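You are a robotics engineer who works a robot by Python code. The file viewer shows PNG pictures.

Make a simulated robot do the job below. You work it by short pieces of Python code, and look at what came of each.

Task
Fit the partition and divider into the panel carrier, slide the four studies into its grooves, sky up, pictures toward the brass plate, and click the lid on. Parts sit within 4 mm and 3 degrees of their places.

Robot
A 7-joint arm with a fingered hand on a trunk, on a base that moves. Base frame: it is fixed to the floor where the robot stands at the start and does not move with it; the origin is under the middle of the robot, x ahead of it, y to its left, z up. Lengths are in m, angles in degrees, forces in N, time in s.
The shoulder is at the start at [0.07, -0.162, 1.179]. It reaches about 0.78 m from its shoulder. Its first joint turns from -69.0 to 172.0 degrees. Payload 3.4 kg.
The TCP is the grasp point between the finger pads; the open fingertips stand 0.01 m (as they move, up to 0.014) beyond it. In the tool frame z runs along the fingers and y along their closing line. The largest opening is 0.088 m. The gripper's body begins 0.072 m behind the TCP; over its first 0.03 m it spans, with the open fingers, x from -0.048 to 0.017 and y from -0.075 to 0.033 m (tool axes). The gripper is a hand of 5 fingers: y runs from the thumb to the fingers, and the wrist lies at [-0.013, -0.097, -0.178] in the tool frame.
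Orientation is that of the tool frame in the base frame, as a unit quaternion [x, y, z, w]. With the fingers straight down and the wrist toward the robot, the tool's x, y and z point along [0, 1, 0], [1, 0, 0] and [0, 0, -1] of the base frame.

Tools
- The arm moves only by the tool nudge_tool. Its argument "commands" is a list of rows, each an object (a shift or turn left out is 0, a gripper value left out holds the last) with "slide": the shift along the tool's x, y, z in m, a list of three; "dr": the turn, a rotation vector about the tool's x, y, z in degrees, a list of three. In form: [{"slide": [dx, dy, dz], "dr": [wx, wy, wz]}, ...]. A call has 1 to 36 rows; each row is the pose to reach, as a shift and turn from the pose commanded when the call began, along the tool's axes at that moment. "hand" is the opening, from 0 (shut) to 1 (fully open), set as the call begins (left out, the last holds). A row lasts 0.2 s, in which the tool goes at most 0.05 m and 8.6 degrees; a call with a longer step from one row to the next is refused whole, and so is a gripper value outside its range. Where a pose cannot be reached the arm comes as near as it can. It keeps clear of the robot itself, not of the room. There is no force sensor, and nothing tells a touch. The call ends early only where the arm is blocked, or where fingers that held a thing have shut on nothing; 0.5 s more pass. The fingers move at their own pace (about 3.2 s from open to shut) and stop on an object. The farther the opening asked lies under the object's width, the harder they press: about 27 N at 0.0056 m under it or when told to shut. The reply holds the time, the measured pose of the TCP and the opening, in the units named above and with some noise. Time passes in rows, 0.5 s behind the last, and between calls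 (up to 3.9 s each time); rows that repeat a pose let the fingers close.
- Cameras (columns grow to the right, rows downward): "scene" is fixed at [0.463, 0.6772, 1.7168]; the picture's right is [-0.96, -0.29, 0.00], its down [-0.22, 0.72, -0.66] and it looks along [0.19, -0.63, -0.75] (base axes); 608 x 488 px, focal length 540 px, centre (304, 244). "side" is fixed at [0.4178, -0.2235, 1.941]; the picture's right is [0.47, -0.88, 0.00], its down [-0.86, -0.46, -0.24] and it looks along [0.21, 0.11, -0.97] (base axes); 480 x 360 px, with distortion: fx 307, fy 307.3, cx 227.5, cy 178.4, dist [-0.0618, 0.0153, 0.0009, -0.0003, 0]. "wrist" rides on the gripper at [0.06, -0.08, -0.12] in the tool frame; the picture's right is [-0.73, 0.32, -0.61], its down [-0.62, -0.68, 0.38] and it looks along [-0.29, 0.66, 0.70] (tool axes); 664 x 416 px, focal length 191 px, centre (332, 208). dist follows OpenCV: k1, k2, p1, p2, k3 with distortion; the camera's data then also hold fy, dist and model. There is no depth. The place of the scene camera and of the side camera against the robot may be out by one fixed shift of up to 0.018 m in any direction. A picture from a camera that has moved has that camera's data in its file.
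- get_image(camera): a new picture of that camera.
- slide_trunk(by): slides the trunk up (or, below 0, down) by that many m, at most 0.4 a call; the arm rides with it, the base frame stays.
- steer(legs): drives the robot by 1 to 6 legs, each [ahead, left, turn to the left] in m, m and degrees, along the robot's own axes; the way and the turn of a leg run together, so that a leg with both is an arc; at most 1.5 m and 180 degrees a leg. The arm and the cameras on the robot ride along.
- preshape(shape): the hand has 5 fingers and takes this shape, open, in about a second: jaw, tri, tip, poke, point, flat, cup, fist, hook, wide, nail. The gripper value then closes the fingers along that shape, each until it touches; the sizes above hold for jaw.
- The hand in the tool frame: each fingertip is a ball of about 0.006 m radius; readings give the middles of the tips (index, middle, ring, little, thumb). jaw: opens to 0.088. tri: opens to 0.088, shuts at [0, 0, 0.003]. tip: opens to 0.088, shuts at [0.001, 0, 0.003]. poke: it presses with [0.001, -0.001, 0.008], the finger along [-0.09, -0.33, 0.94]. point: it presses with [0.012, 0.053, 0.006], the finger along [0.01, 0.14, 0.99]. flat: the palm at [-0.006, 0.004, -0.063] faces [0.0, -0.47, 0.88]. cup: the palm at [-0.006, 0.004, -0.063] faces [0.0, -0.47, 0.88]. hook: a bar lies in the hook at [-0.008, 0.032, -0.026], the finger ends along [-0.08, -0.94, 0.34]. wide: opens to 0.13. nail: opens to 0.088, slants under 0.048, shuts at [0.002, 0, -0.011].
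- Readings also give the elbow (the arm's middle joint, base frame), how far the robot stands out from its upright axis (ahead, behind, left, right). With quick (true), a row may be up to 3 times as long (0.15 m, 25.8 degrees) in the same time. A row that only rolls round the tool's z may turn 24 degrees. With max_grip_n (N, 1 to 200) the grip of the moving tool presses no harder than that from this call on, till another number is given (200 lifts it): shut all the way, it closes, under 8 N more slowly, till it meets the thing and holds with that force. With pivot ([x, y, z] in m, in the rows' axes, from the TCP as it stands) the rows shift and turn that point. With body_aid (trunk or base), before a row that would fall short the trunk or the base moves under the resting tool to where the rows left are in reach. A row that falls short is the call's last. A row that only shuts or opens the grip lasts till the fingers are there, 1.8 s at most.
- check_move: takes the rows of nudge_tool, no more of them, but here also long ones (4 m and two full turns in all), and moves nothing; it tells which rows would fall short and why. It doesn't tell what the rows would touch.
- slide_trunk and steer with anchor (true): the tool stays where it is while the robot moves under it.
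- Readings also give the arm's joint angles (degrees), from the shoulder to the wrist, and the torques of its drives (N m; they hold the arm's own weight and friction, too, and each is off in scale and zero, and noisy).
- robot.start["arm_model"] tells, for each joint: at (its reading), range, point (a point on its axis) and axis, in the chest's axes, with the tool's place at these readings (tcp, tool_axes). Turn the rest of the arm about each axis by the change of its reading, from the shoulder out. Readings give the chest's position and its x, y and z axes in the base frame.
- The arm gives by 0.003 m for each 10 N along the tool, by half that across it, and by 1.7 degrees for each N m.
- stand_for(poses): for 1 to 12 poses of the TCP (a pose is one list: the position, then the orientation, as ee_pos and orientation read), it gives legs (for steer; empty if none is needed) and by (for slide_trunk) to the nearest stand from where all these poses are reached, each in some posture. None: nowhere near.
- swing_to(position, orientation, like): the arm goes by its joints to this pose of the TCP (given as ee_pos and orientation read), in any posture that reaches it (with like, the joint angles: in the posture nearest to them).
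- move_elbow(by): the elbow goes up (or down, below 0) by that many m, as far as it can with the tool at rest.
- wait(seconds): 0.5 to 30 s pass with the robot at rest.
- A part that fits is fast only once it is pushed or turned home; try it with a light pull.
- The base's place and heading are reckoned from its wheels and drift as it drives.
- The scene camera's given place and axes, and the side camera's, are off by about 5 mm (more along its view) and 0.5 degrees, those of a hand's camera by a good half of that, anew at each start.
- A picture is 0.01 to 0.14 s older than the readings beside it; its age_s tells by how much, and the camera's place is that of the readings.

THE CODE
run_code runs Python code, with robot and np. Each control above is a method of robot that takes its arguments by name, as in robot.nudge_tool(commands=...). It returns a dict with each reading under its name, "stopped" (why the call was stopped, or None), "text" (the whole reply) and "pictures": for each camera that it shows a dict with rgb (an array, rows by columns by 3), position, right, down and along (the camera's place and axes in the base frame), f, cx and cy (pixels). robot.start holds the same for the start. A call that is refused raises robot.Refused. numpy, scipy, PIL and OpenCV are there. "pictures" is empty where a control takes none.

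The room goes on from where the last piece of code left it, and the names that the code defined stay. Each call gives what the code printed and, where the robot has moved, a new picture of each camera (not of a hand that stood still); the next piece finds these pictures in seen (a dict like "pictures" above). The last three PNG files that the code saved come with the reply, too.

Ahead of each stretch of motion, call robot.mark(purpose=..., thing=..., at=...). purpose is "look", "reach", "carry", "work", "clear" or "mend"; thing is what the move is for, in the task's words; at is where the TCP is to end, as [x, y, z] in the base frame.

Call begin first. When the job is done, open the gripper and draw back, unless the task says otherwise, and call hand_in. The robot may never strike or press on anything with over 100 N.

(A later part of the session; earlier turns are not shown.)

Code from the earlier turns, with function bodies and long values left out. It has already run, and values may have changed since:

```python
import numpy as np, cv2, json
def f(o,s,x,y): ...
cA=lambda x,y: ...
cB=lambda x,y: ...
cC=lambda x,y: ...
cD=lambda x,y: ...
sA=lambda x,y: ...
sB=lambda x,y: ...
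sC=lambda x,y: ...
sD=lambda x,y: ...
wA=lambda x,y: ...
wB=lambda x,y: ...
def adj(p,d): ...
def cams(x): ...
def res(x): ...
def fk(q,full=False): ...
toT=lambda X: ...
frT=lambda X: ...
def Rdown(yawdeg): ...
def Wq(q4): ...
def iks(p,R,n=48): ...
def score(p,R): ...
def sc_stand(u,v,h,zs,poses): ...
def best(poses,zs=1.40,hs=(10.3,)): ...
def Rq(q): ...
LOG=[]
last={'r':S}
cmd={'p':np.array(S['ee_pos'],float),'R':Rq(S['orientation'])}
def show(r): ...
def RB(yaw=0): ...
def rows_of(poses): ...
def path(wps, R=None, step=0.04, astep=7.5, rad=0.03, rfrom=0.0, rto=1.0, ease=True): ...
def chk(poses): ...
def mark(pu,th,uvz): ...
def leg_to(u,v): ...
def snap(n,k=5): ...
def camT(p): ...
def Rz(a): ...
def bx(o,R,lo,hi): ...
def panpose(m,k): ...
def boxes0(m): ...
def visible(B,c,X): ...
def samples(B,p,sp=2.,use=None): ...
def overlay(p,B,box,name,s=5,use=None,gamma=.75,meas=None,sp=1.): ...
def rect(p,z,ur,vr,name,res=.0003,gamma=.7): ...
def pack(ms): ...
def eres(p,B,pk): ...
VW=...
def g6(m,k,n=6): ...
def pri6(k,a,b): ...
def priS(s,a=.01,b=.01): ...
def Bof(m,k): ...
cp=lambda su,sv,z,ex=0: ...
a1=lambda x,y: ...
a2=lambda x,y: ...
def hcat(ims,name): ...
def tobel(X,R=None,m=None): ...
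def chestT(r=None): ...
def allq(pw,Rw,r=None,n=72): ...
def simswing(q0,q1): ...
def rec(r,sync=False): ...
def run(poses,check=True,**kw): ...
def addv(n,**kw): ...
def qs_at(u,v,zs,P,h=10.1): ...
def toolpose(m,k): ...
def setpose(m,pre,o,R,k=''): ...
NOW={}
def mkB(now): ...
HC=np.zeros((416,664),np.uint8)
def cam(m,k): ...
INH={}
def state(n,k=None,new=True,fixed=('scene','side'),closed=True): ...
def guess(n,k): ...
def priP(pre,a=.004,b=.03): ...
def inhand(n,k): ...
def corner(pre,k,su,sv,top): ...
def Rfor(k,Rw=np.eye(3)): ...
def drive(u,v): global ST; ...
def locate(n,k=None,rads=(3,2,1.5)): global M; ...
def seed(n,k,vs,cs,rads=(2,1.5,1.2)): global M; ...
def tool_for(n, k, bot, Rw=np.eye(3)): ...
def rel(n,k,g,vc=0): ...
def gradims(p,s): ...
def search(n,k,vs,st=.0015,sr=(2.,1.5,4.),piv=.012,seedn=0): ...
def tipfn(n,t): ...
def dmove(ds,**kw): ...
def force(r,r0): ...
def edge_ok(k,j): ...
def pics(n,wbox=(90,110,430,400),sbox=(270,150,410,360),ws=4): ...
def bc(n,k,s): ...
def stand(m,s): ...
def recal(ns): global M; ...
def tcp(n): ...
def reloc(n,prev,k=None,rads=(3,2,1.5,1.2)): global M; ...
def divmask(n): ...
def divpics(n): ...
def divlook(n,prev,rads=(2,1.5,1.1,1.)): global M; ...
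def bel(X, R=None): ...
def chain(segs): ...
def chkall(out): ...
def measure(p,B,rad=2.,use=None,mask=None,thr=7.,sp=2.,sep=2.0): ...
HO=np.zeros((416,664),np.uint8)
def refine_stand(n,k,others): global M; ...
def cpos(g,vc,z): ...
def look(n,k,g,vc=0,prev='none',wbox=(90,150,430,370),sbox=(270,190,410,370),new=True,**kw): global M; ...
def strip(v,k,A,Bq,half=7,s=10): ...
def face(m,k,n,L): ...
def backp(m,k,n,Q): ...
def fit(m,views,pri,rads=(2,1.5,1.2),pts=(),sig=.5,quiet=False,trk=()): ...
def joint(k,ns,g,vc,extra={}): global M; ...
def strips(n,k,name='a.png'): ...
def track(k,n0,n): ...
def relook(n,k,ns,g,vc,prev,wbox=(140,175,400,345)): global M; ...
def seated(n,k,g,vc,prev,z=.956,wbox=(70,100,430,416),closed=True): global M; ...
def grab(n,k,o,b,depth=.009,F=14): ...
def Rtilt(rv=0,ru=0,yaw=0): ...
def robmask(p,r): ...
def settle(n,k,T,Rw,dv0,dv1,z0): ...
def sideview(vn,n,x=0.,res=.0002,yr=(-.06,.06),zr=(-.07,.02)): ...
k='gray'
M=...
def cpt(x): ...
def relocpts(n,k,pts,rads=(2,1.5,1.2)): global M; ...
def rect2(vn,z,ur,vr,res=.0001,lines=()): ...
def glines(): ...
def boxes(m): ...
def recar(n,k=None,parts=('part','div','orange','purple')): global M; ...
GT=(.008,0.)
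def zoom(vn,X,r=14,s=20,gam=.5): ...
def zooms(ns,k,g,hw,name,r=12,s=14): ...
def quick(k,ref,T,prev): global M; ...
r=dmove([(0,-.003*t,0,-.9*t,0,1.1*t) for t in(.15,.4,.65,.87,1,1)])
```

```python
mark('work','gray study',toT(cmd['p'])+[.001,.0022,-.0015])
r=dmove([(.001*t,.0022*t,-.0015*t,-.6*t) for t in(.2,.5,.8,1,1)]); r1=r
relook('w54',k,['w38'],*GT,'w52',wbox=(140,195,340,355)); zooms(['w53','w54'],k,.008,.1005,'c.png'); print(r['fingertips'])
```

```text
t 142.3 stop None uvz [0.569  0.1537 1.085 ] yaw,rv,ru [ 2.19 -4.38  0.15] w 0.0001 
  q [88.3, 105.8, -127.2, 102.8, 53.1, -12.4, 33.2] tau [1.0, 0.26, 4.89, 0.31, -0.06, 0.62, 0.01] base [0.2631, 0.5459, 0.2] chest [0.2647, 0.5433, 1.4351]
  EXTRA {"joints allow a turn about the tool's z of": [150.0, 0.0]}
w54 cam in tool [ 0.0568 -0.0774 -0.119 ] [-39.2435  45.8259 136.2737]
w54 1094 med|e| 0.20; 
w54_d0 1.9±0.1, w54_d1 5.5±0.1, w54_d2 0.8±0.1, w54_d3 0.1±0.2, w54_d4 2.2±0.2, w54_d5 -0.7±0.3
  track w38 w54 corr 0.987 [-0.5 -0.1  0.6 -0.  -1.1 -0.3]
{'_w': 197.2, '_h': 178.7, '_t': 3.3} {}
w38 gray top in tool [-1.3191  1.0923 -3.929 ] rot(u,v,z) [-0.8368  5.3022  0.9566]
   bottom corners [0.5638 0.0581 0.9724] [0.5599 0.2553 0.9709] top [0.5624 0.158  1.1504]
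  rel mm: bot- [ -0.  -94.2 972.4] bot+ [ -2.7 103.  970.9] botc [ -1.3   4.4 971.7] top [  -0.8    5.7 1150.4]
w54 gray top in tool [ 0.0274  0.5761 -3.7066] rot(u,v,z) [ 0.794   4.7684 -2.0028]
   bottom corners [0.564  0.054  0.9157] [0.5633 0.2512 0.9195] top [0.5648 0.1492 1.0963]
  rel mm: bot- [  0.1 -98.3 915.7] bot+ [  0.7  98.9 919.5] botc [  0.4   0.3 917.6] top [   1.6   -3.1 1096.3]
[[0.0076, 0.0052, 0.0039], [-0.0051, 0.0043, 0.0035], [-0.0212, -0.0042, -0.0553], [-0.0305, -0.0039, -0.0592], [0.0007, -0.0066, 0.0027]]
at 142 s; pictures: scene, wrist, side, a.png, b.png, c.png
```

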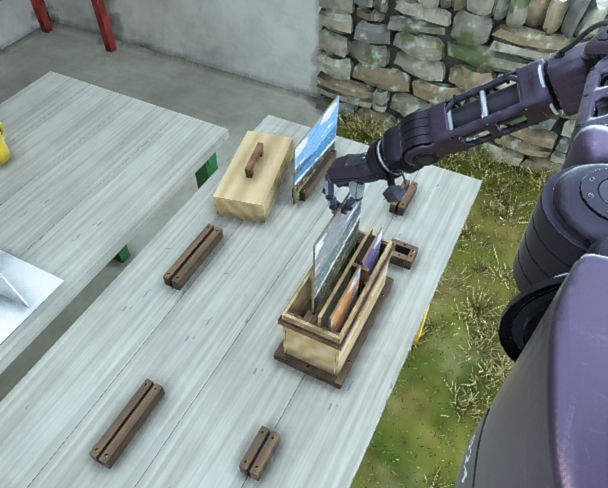

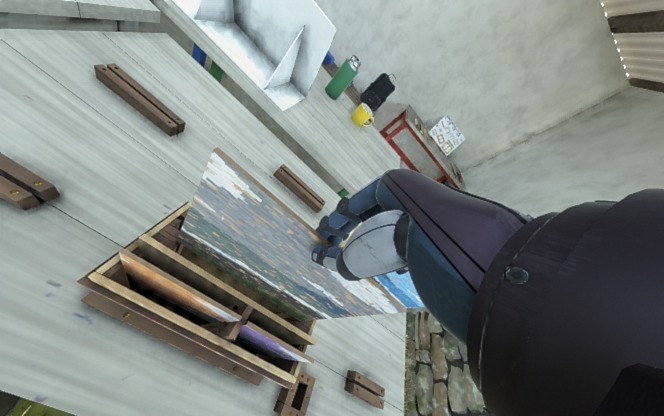

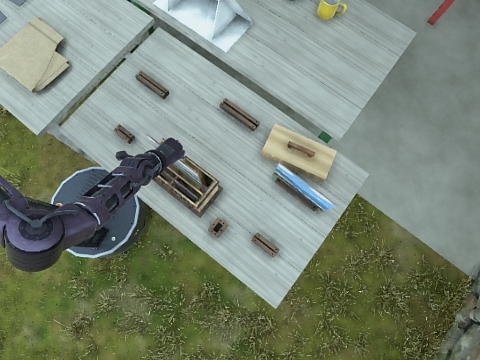

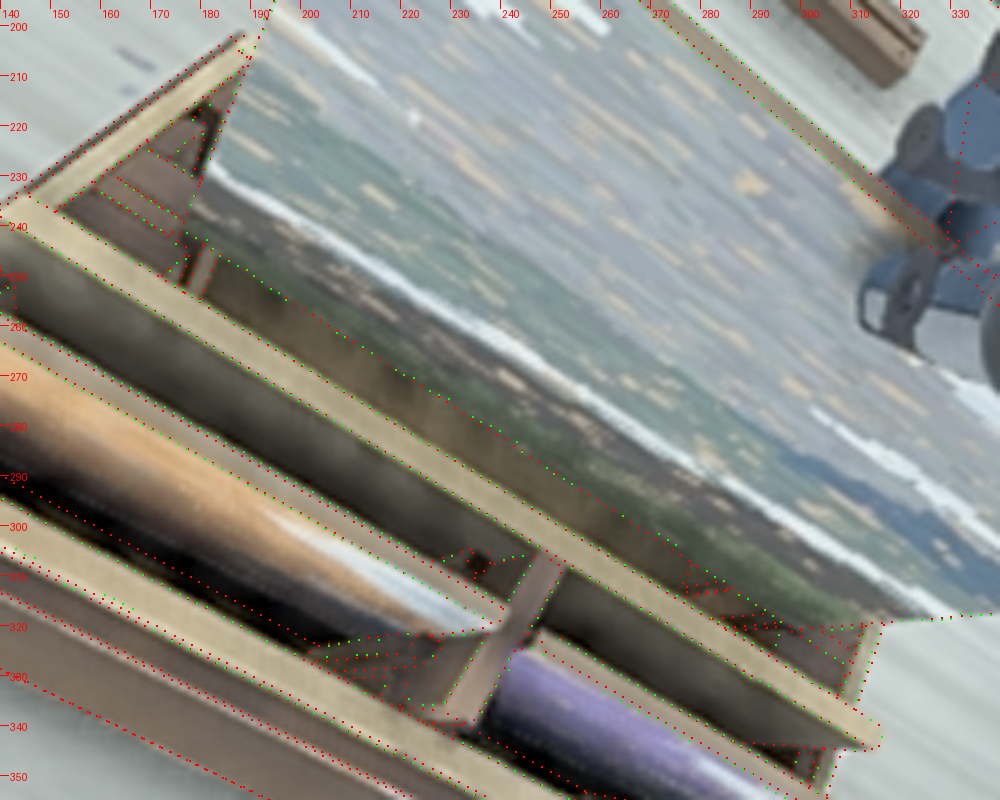

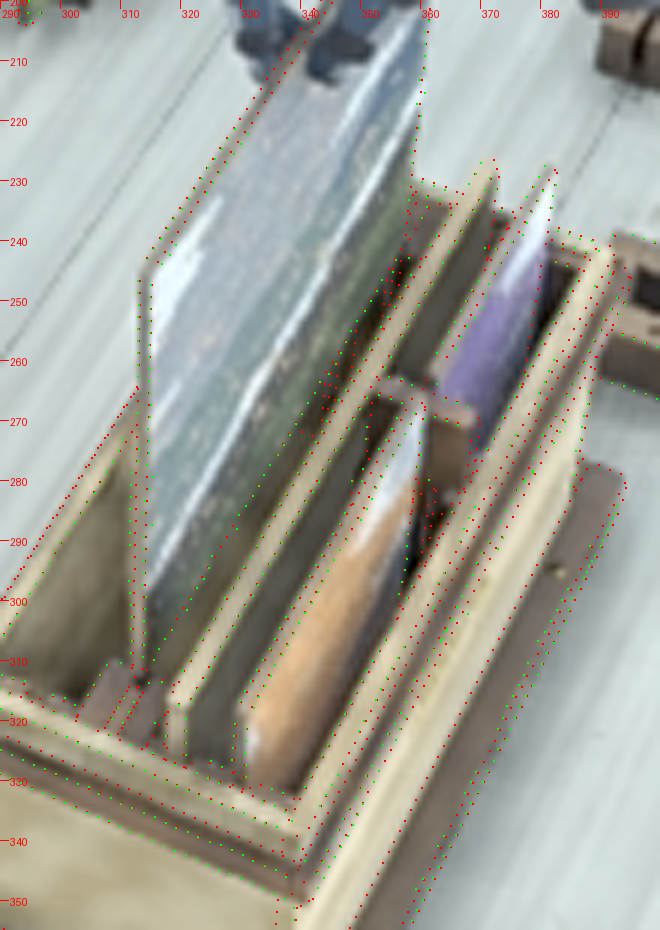

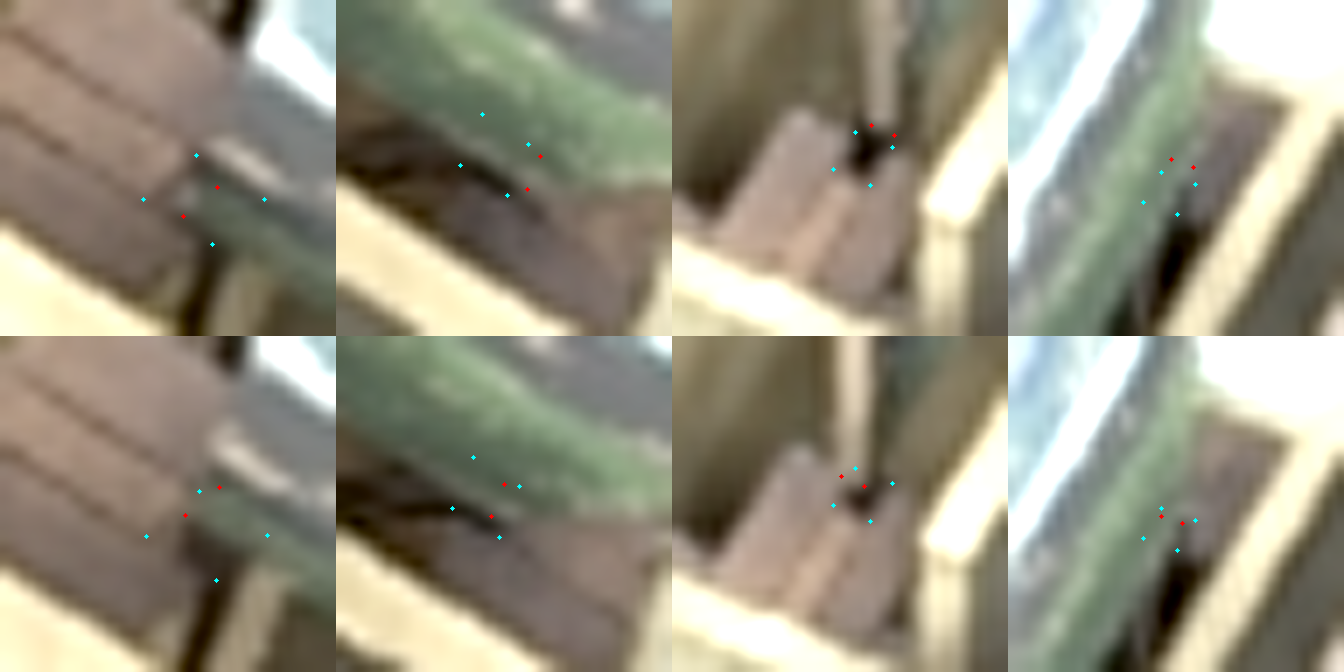

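```python
def trunk(by):
    r=rec(robot.slide_trunk(by=by)); 
    if not r['stopped']: cmd['p']=cmd['p']+[0,0,by]
    return r
mark('work','gray study',toT(cmd['p'])+[0,0,-.011])
r=trunk(-.011); print(force(r,r1),toT(np.array(r['ee_pos'])-cmd['p']))
relook('w55',k,['w38'],*GT,'w52',wbox=(140,195,340,355)); zooms(['w54','w55'],k,.008,.1005,'c.png'); print(r['fingertips'])
```

```text
t 143.2 stop None uvz [0.5701 0.1523 1.0735] yaw,rv,ru [ 2.2  -4.37  0.32] w 0.0001 
  q [89.1, 105.9, -127.5, 102.7, 54.6, -12.8, 31.5] tau [1.24, 0.38, 4.89, 0.12, -0.02, 0.57, -0.02] base [0.2631, 0.5459, 0.2] chest [0.2636, 0.5417, 1.4237]
[ 0.  -0.4  0.1] [-0.0002 -0.0014 -0.0001]
w55 cam in tool [ 0.0584 -0.0793 -0.1207] [-39.2842  45.6453 136.1859]
w55 1108 med|e| 0.20; 
w55_d0 3.8±0.1, w55_d1 5.0±0.1, w55_d2 -0.8±0.1, w55_d3 -0.5±0.2, w55_d4 1.1±0.2, w55_d5 -1.3±0.3
  track w38 w55 corr 0.983 [-0.6  0.5  0.9  0.6  0.4 -0.5]
{'_w': 197.4, '_h': 178.7, '_t': 3.3} {}
w38 gray top in tool [-1.406   1.0924 -3.9586] rot(u,v,z) [-0.8217  5.2818  0.9716]
   bottom corners [0.5639 0.058  0.9725] [0.56   0.2553 0.971 ] top [0.5624 0.1579 1.1504]
  rel mm: bot- [  0.1 -94.3 972.5] bot+ [ -2.6 103.  971. ] botc [ -1.3   4.3 971.7] top [  -0.8    5.6 1150.4]
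w55 gray top in tool [ 0.3396  0.6807 -3.9098] rot(u,v,z) [ 1.1462  5.2315 -2.2549]
   bottom corners [0.5628 0.0548 0.9039] [0.5629 0.2521 0.9089] top [0.5657 0.1489 1.085 ]
  rel mm: bot- [ -1.  -97.5 903.9] bot+ [  0.3  99.8 908.9] botc [ -0.4   1.1 906.4] top [   2.5   -3.4 1085. ]
[[0.0076, 0.0052, 0.0039], [-0.0051, 0.0043, 0.0035], [-0.0212, -0.0042, -0.0553], [-0.0305, -0.0039, -0.0592], [0.0007, -0.0066, 0.0027]]
at 143 s; pictures: scene, wrist, side, a.png, b.png, c.png
```

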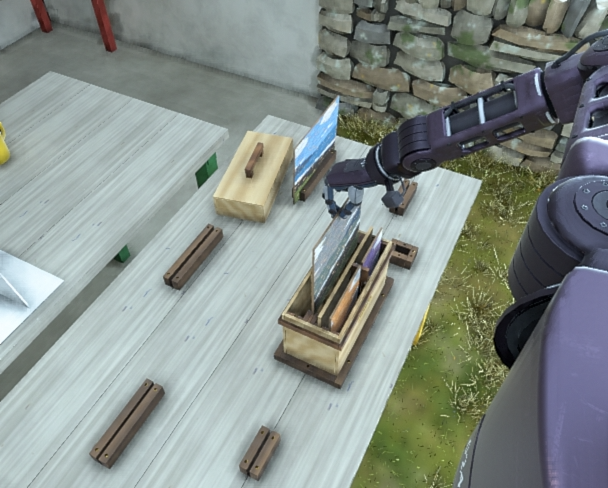

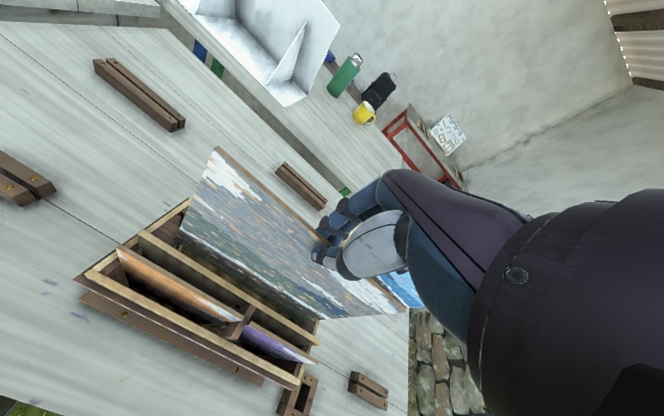

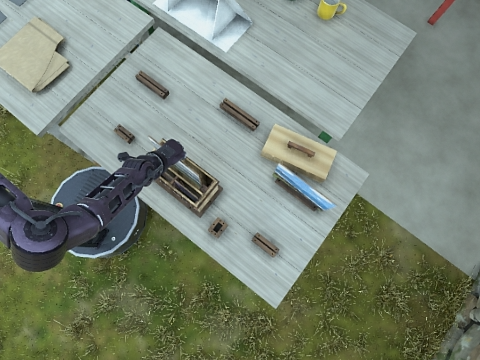

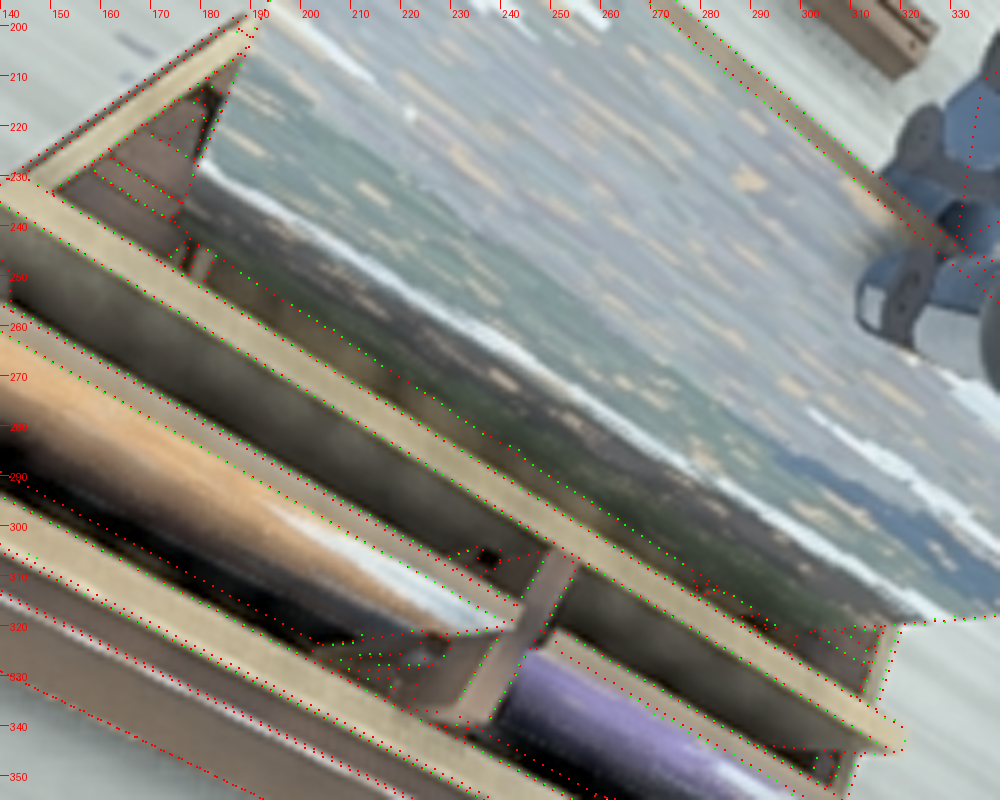

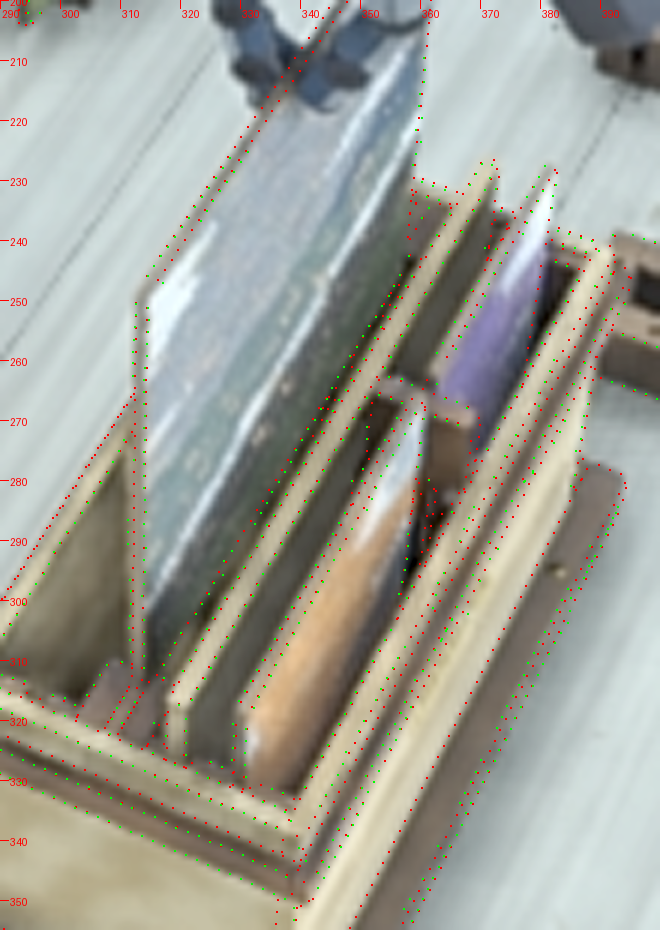

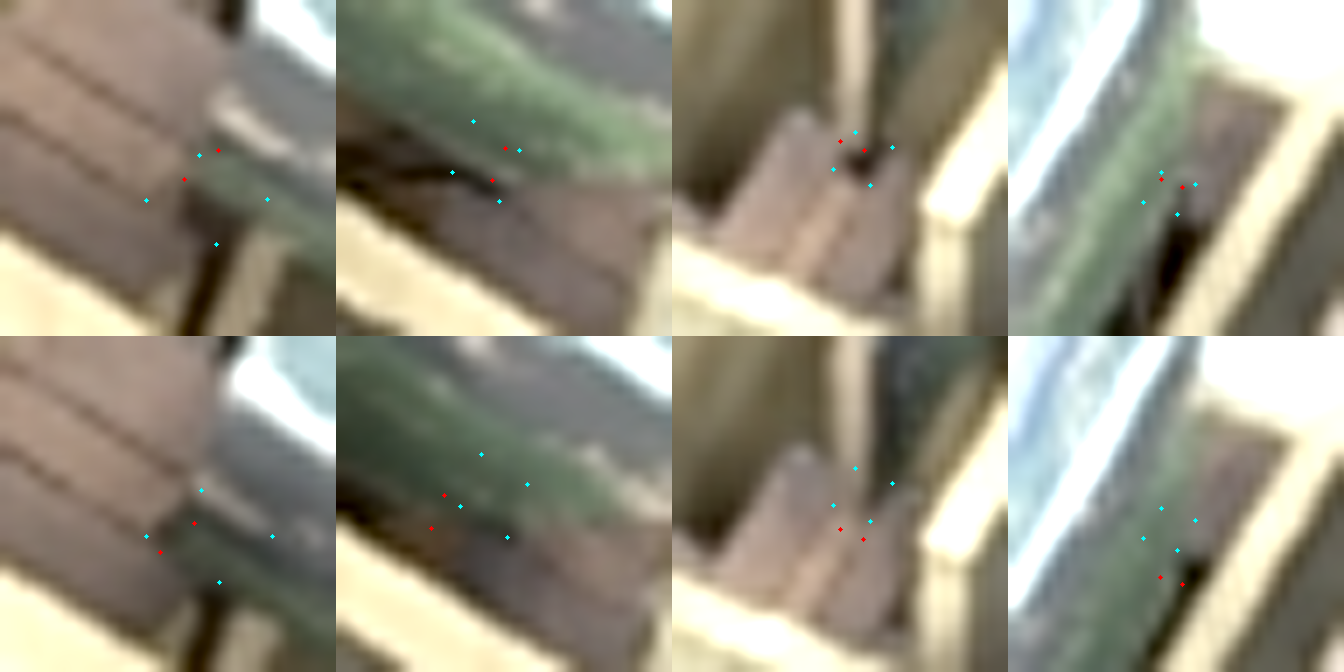

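```python
r1=last['r']
mark('work','gray study',toT(cmd['p'])+[-.0022,.003,-.131])
zs=np.cumsum([.004,.01,.016,.02,.02,.02,.017,.011,.007,.004,.002])
r=dmove([(-.0022*min(1,z/.03),.003*min(1,z/.03),-z) for z in zs])
print(force(r,r1), toT(np.array(r['ee_pos'])-cmd['p']))
sv=INH[k]
seated('w56',k,*GT,'w55',wbox=(20,40,430,400))
```

```text
t 147.8 stop None uvz [0.5702 0.1548 0.9419] yaw,rv,ru [ 2.19 -4.38  0.15] w 0.0001 
  q [22.4, 80.3, -87.8, 80.2, -72.2, -17.3, 168.9] tau [3.77, 10.97, 2.24, -0.65, 0.08, -0.47, -0.05] base [0.2631, 0.5459, 0.2] chest [0.2644, 0.5426, 1.4241]
  EXTRA {"joints allow a turn about the tool's z of": [0.0, 0.0]}
[-14.1  -2.9  28.6] [ 0.0022 -0.0018 -0.0007]
w56 cam in tool [ 0.0594 -0.0798 -0.1211] [-39.1935  45.8333 136.2149]
w56 1550 med|e| 0.23; 
w56_d0 3.0±0.0, w56_d1 6.7±0.1, w56_d2 -3.2±0.1, w56_d3 -3.3±0.4, w56_d4 -3.9±0.3, w56_d5 -1.3±0.2
w56 1737 med|e| 0.20; w56scene 968 med|e| 0.10; w56side 608 med|e| 0.10; 
gray@w56_u 563.7±0.3, gray@w56_v 153.7±0.2, gray@w56_z 954.1±0.4, gray@w56_yaw 2.1±3.6, gray@w56_rv -1.9±3.9, gray@w56_ru -4.1±4.5
w56 gray top in tool [ 0.0177 -0.7604 -6.1199] rot(u,v,z) [-0.3462  4.6348 -2.0713]
   bottom corners [0.5642 0.0543 0.7758] [0.5638 0.2516 0.775 ] top [0.5637 0.1537 0.9541]
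  rel mm: bot- [  0.4 -98.  775.8] bot+ [  1.2  99.4 775. ] botc [  0.8   0.7 775.4] top [  0.4   1.4 954.1]
at 148 s; pictures: scene, wrist, side, a.png, b.png
```

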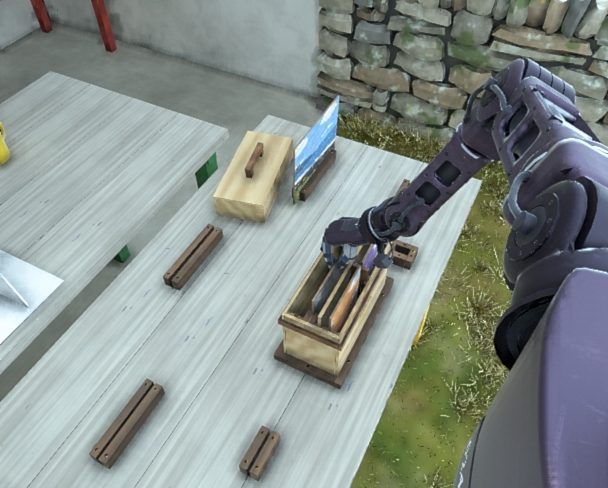

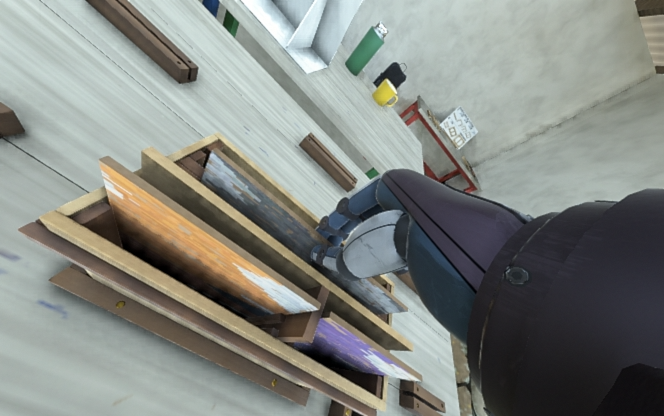

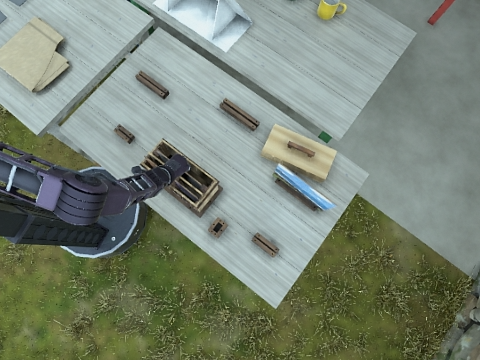

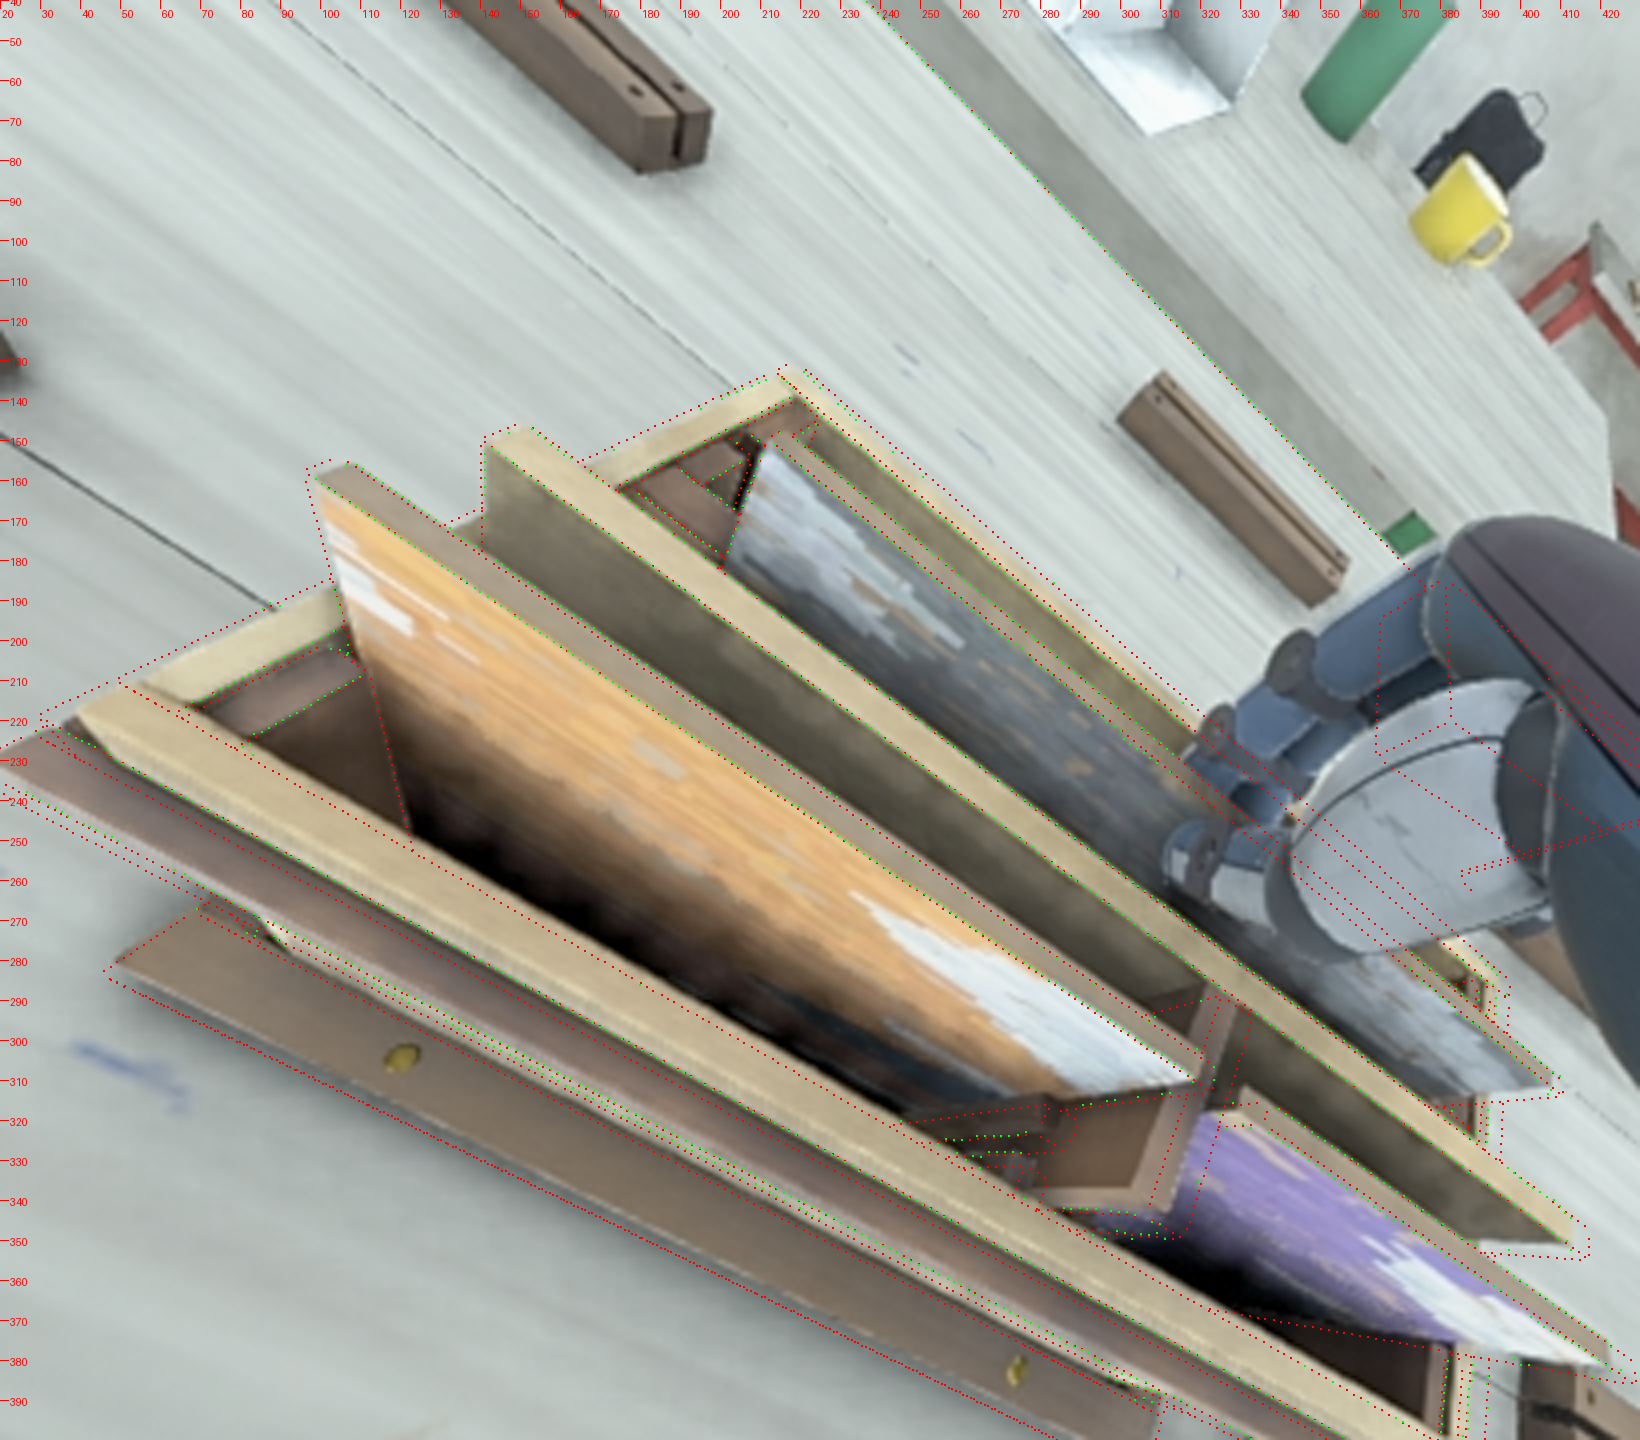

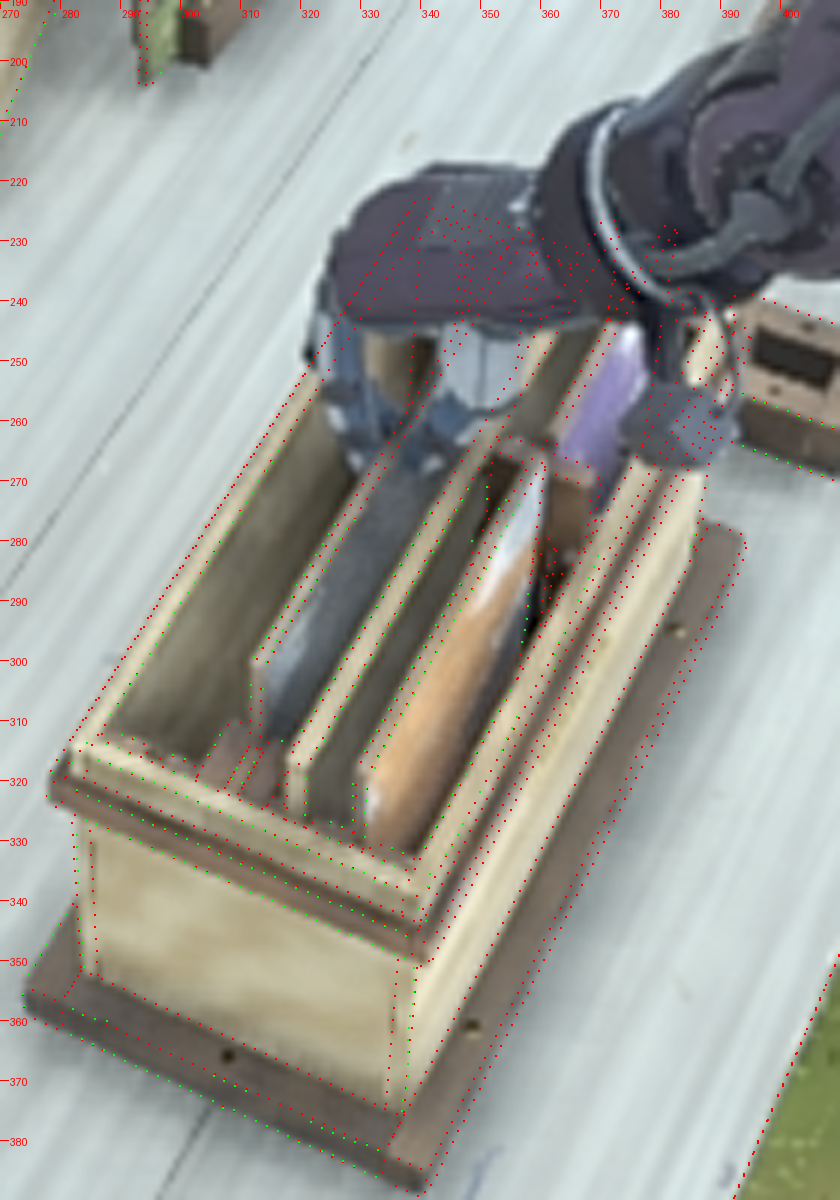

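```python
n='w56'
relocpts(n,k,[(cpt([-M['a'],M['b'],M['zr']]),(39.3,218.5)),(corner(NOW['part'],'part',-1,-1,1),(413,351)),(corner(NOW['part'],'part',-1,1,1),(141,150.5)),(cpt([M['a'],M['b'],M['zr']]),(216.5,132.5))])
setpose(M,'gray@w56',cpos(*GT,.955),Rz(M['cyaw'])); pre_='gray@w56'
M=fit(M,[n,n+'scene'],{pre_+'_u':(None,.001),pre_+'_v':(None,.001),pre_+'_z':(None,.004),pre_+'_yaw':(None,.006),pre_+'_rv':(None,.004),pre_+'_ru':(None,.01)},rads=(3,2,1.5,1.2)); inhand(n,k); rel(n,k,*GT)
overlay(cam(M,n),Bof(M,n),(20,120,430,410),'a.png',3,meas=VW[n]['ms'],sp=2.)
pick=[(.797,-.22,.935,0),(.797,-.22,1.15,0)]
plc=[(.595,.158,.94,0),(.595,.158,1.15,0),(.595,.158,1.09,0)]
us=np.arange(0,.27,.04); vs_=np.arange(-.15,.5,.05)
for nm,P_ in(('pick',pick),('place',plc)):
    print(nm,'   ',np.round(vs_,2))
    for u in us: print('%.2f'%u,[int(sc_stand(u,v,10.4,1.42,P_)) for v in vs_])
```

```text
w56 0 ; 
w56_d0 1.0±0.4, w56_d1 2.6±0.5, w56_d2 2.4±0.3, w56_d3 11.3±2.3, w56_d4 1.1±2.8, w56_d5 -0.1±1.4
w56 1939 med|e| 0.32; 
w56_d0 1.7±0.0, w56_d1 4.3±0.1, w56_d2 0.9±0.1, w56_d3 1.0±0.3, w56_d4 2.0±0.2, w56_d5 0.8±0.2
w56 2128 med|e| 0.30; w56scene 967 med|e| 0.10; 
gray@w56_u 563.7±0.2, gray@w56_v 153.1±0.2, gray@w56_z 955.2±0.2, gray@w56_yaw 1.6±2.2, gray@w56_rv -1.6±3.8, gray@w56_ru -2.6±2.9
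w56 gray top in tool [ 1.1111  0.9066 -3.7326] rot(u,v,z) [-0.5212  4.317  -2.2087]
   bottom corners [0.5641 0.0539 0.7768] [0.5638 0.2513 0.7763] top [0.5637 0.1531 0.9552]
  rel mm: bot- [  0.3 -98.4 776.8] bot+ [  1.2  99.  776.3] botc [  0.8   0.3 776.5] top [  0.5   0.8 955.2]
pick     [-0.15 -0.1  -0.05  0.    0.05  0.1   0.15  0.2   0.25  0.3   0.35  0.4   0.45]
0.00 [-99, -99, -99, -99, -99, -99, -99, -99, -99, -99, -99, -99, -99]
0.04 [-99, -99, -99, -99, -99, -99, -99, -99, -99, -99, -99, -99, -99]
0.08 [-99, -99, -99, -99, -99, -99, -99, -99, -99, -99, -99, -99, -99]
0.12 [-99, -6, -99, -99, -99, -99, -99, -99, -99, -99, -99, -99, -99]
0.16 [24, 26, 25, 22, 14, -3, -99, -99, -99, -99, -99, -99, -99]
0.20 [25, 28, 30, 32, 33, 25, 11, -99, -99, -99, -99, -99, -99]
0.24 [21, 23, 26, 29, 31, 39, 30, 14, -99, -99, -99, -99, -99]
place     [-0.15 -0.1  -0.05  0.    0.05  0.1   0.15  0.2   0.25  0.3   0.35  0.4   0.45]
0.00 [-99, -99, -99, -99, 14, 23, 23, 23, 24, 26, 31, 35, 32]
0.04 [-99, -99, -99, 17, 20, 18, 18, 19, 20, 23, 28, 32, 35]
0.08 [-99, -99, 11, 17, 14, 13, 17, 17, 19, 20, 23, 27, 32]
0.12 [-99, 0, 13, 12, 9, 7, 11, 11, 13, 13, 15, 18, 23]
0.16 [-99, 5, 10, 6, 3, 0, 4, 4, 5, 5, 6, 10, 15]
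0.20 [-9, 3, 5, 1, -2, -1, -3, 0, -99, -99, -99, 2, 8]
0.24 [-5, 0, 0, -4, -3, -8, -99, -99, -99, -99, -99, -99, 2]
at 148 s; pictures: a.png
```

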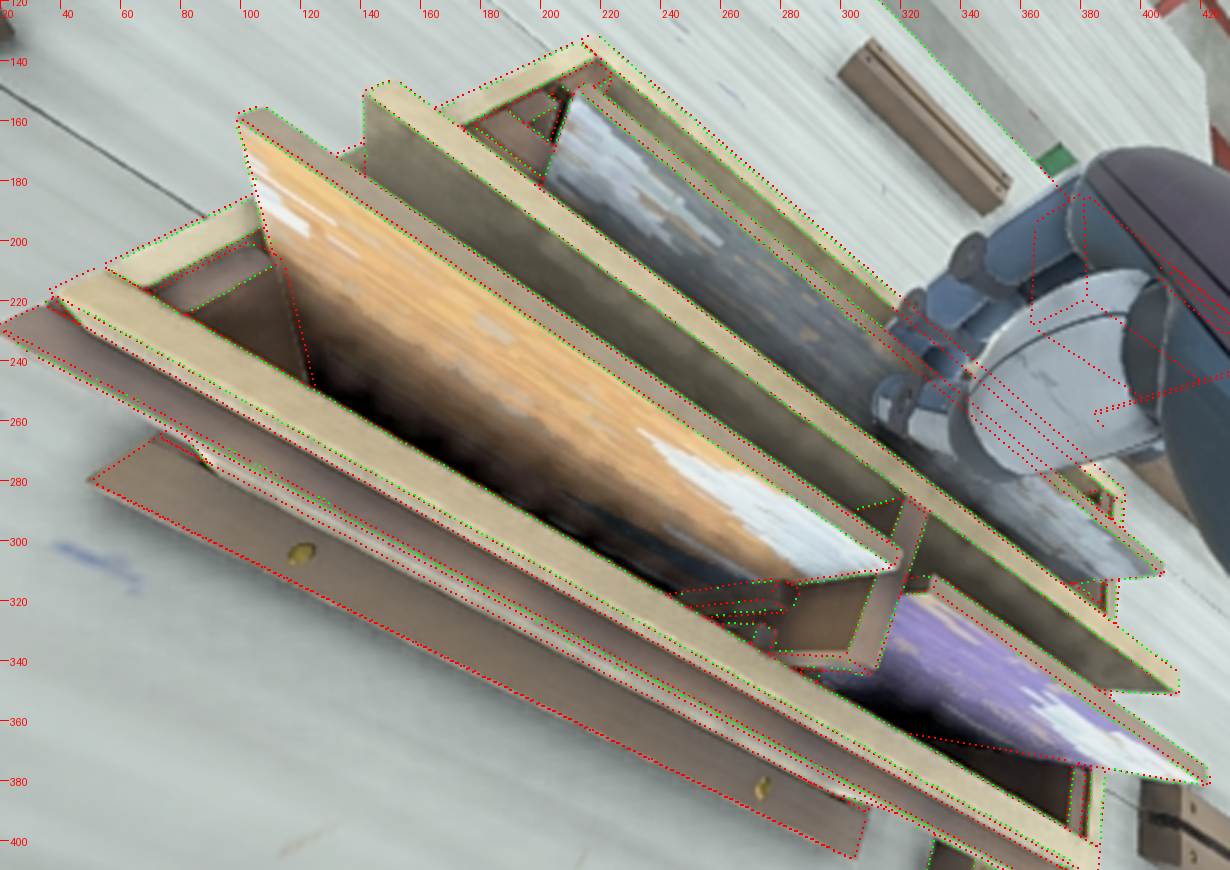

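```python
SB=(.20,.065)
x,y,h=last['r']['robot x, y, heading']; sh=np.r_[SB,0]-toT([x,y,0])
goal=bel([M['blue_u']+.002,M['blue_v'],M['blue_z']+.04]); p=toT(cmd['p']); pre=goal-sh
print(goal,pre)
ps=[(cmd['p'],cmd['R'])]+path([p+[0,0,.055],pre],RB(),rad=.02,rfrom=.2); chk(ps)
```

```text
[ 0.7941 -0.2143  0.9874] [0.7554 0.3049 0.9874]
10 every row is in reach
fingertips at the last pose, as now bent (base frame): [[0.803, 0.17, 0.984], [0.8, 0.158, 0.985], [0.789, 0.143, 1.043], [0.787, 0.134, 1.047], [0.79, 0.166, 0.986]]
at 148 s; pictures: scene, wrist, side
```

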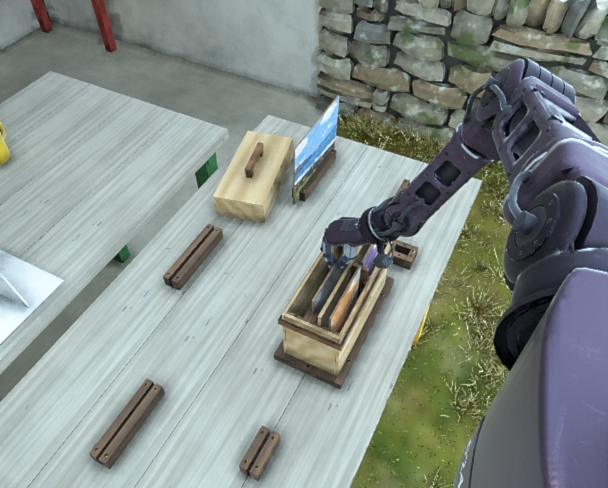

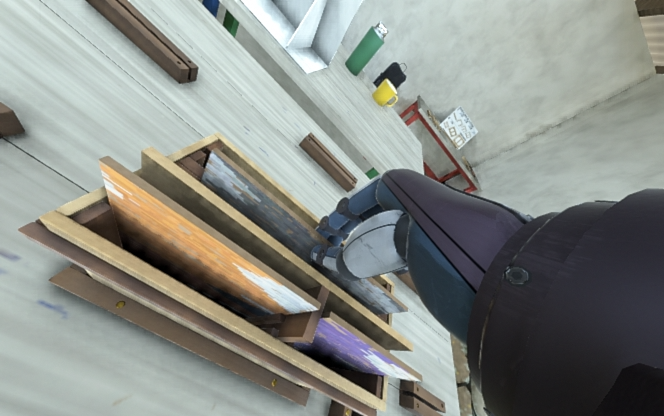

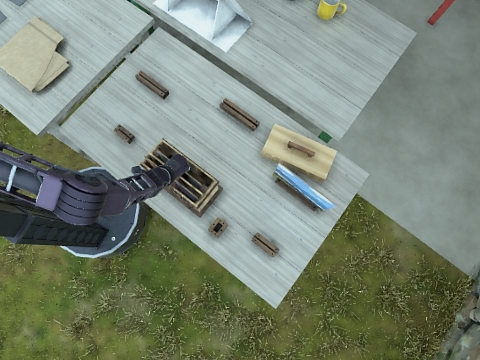

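```python
mark('clear','gray study',p+[0,0,.055])
r=run([(cmd['p'],cmd['R'])],hand=.095); print(r['fingertips'])
assert r['width']>.005
mark('reach','blue study',goal)
r=run(ps[1:]); assert not r['stopped'] and np.linalg.norm(toT(np.array(r['ee_pos']))-pre)<.008
r=drive(*SB)
state('w57',closed=False); VW['w57']['mask']=HO|HC; locate('w57',rads=(6,4,3,2,1.5)); pics('w57',(60,60,420,400),(200,70,420,390))
```

```text
t 149.7 stop None uvz [0.5676 0.1546 0.9425] yaw,rv,ru [ 2.19 -4.38  0.15] w 0.0081 
  q [22.4, 80.4, -87.9, 80.3, -72.0, -17.5, 168.8] tau [3.13, 11.13, 2.23, -0.14, 0.0, -0.5, 0.01] base [0.2631, 0.5459, 0.2] chest [0.2646, 0.5424, 1.4241]
  EXTRA {"joints allow a turn about the tool's z of": [0.0, 0.0]}
[[0.0068, 0.0099, 0.0031], [-0.007, 0.0107, 0.0032], [-0.0213, -0.0057, -0.047], [-0.0312, -0.0061, -0.052], [0.0006, -0.0113, 0.0028]]
t 152.7 stop None uvz [0.7543 0.3025 0.9876] yaw,rv,ru [-0.   -0.07  0.09] w 0.0081 
  q [67.3, 57.9, -111.3, 72.9, 38.8, -21.6, 71.6] tau [9.44, 3.72, 3.96, -0.16, -0.25, 0.13, 0.05] base [0.2631, 0.5459, 0.2] chest [0.2661, 0.5424, 1.424]
  EXTRA {"joints allow a turn about the tool's z of": [100.0, -20.0]}
t 156.7 stop None uvz [ 0.7876 -0.2246  0.9884] yaw,rv,ru [-0.57 -0.07  0.09] w 0.0081 
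  q [67.3, 57.8, -111.3, 72.9, 38.8, -21.6, 71.6] tau [10.14, 3.19, 3.8, -0.32, -0.27, 0.15, 0.08] base [0.2061, 0.0262, -0.5] chest [0.2079, 0.0241, 1.4251]
w57 cam in tool [ 0.0592 -0.0788 -0.1201] [-39.1561  45.6951 136.0513]
w57 741 med|e| 0.10; 
S5_0 -4.8±1.3, S5_1 -4.1±1.9, S5_2 1.2±2.5, w57_d0 0.1±1.2, w57_d1 0.1±1.2, w57_d2 0.7±0.1, w57_d3 -0.7±0.9, w57_d4 -0.4±0.4, w57_d5 -0.3±2.4
at 157 s; pictures: scene, wrist, side, a.png, b.png
```

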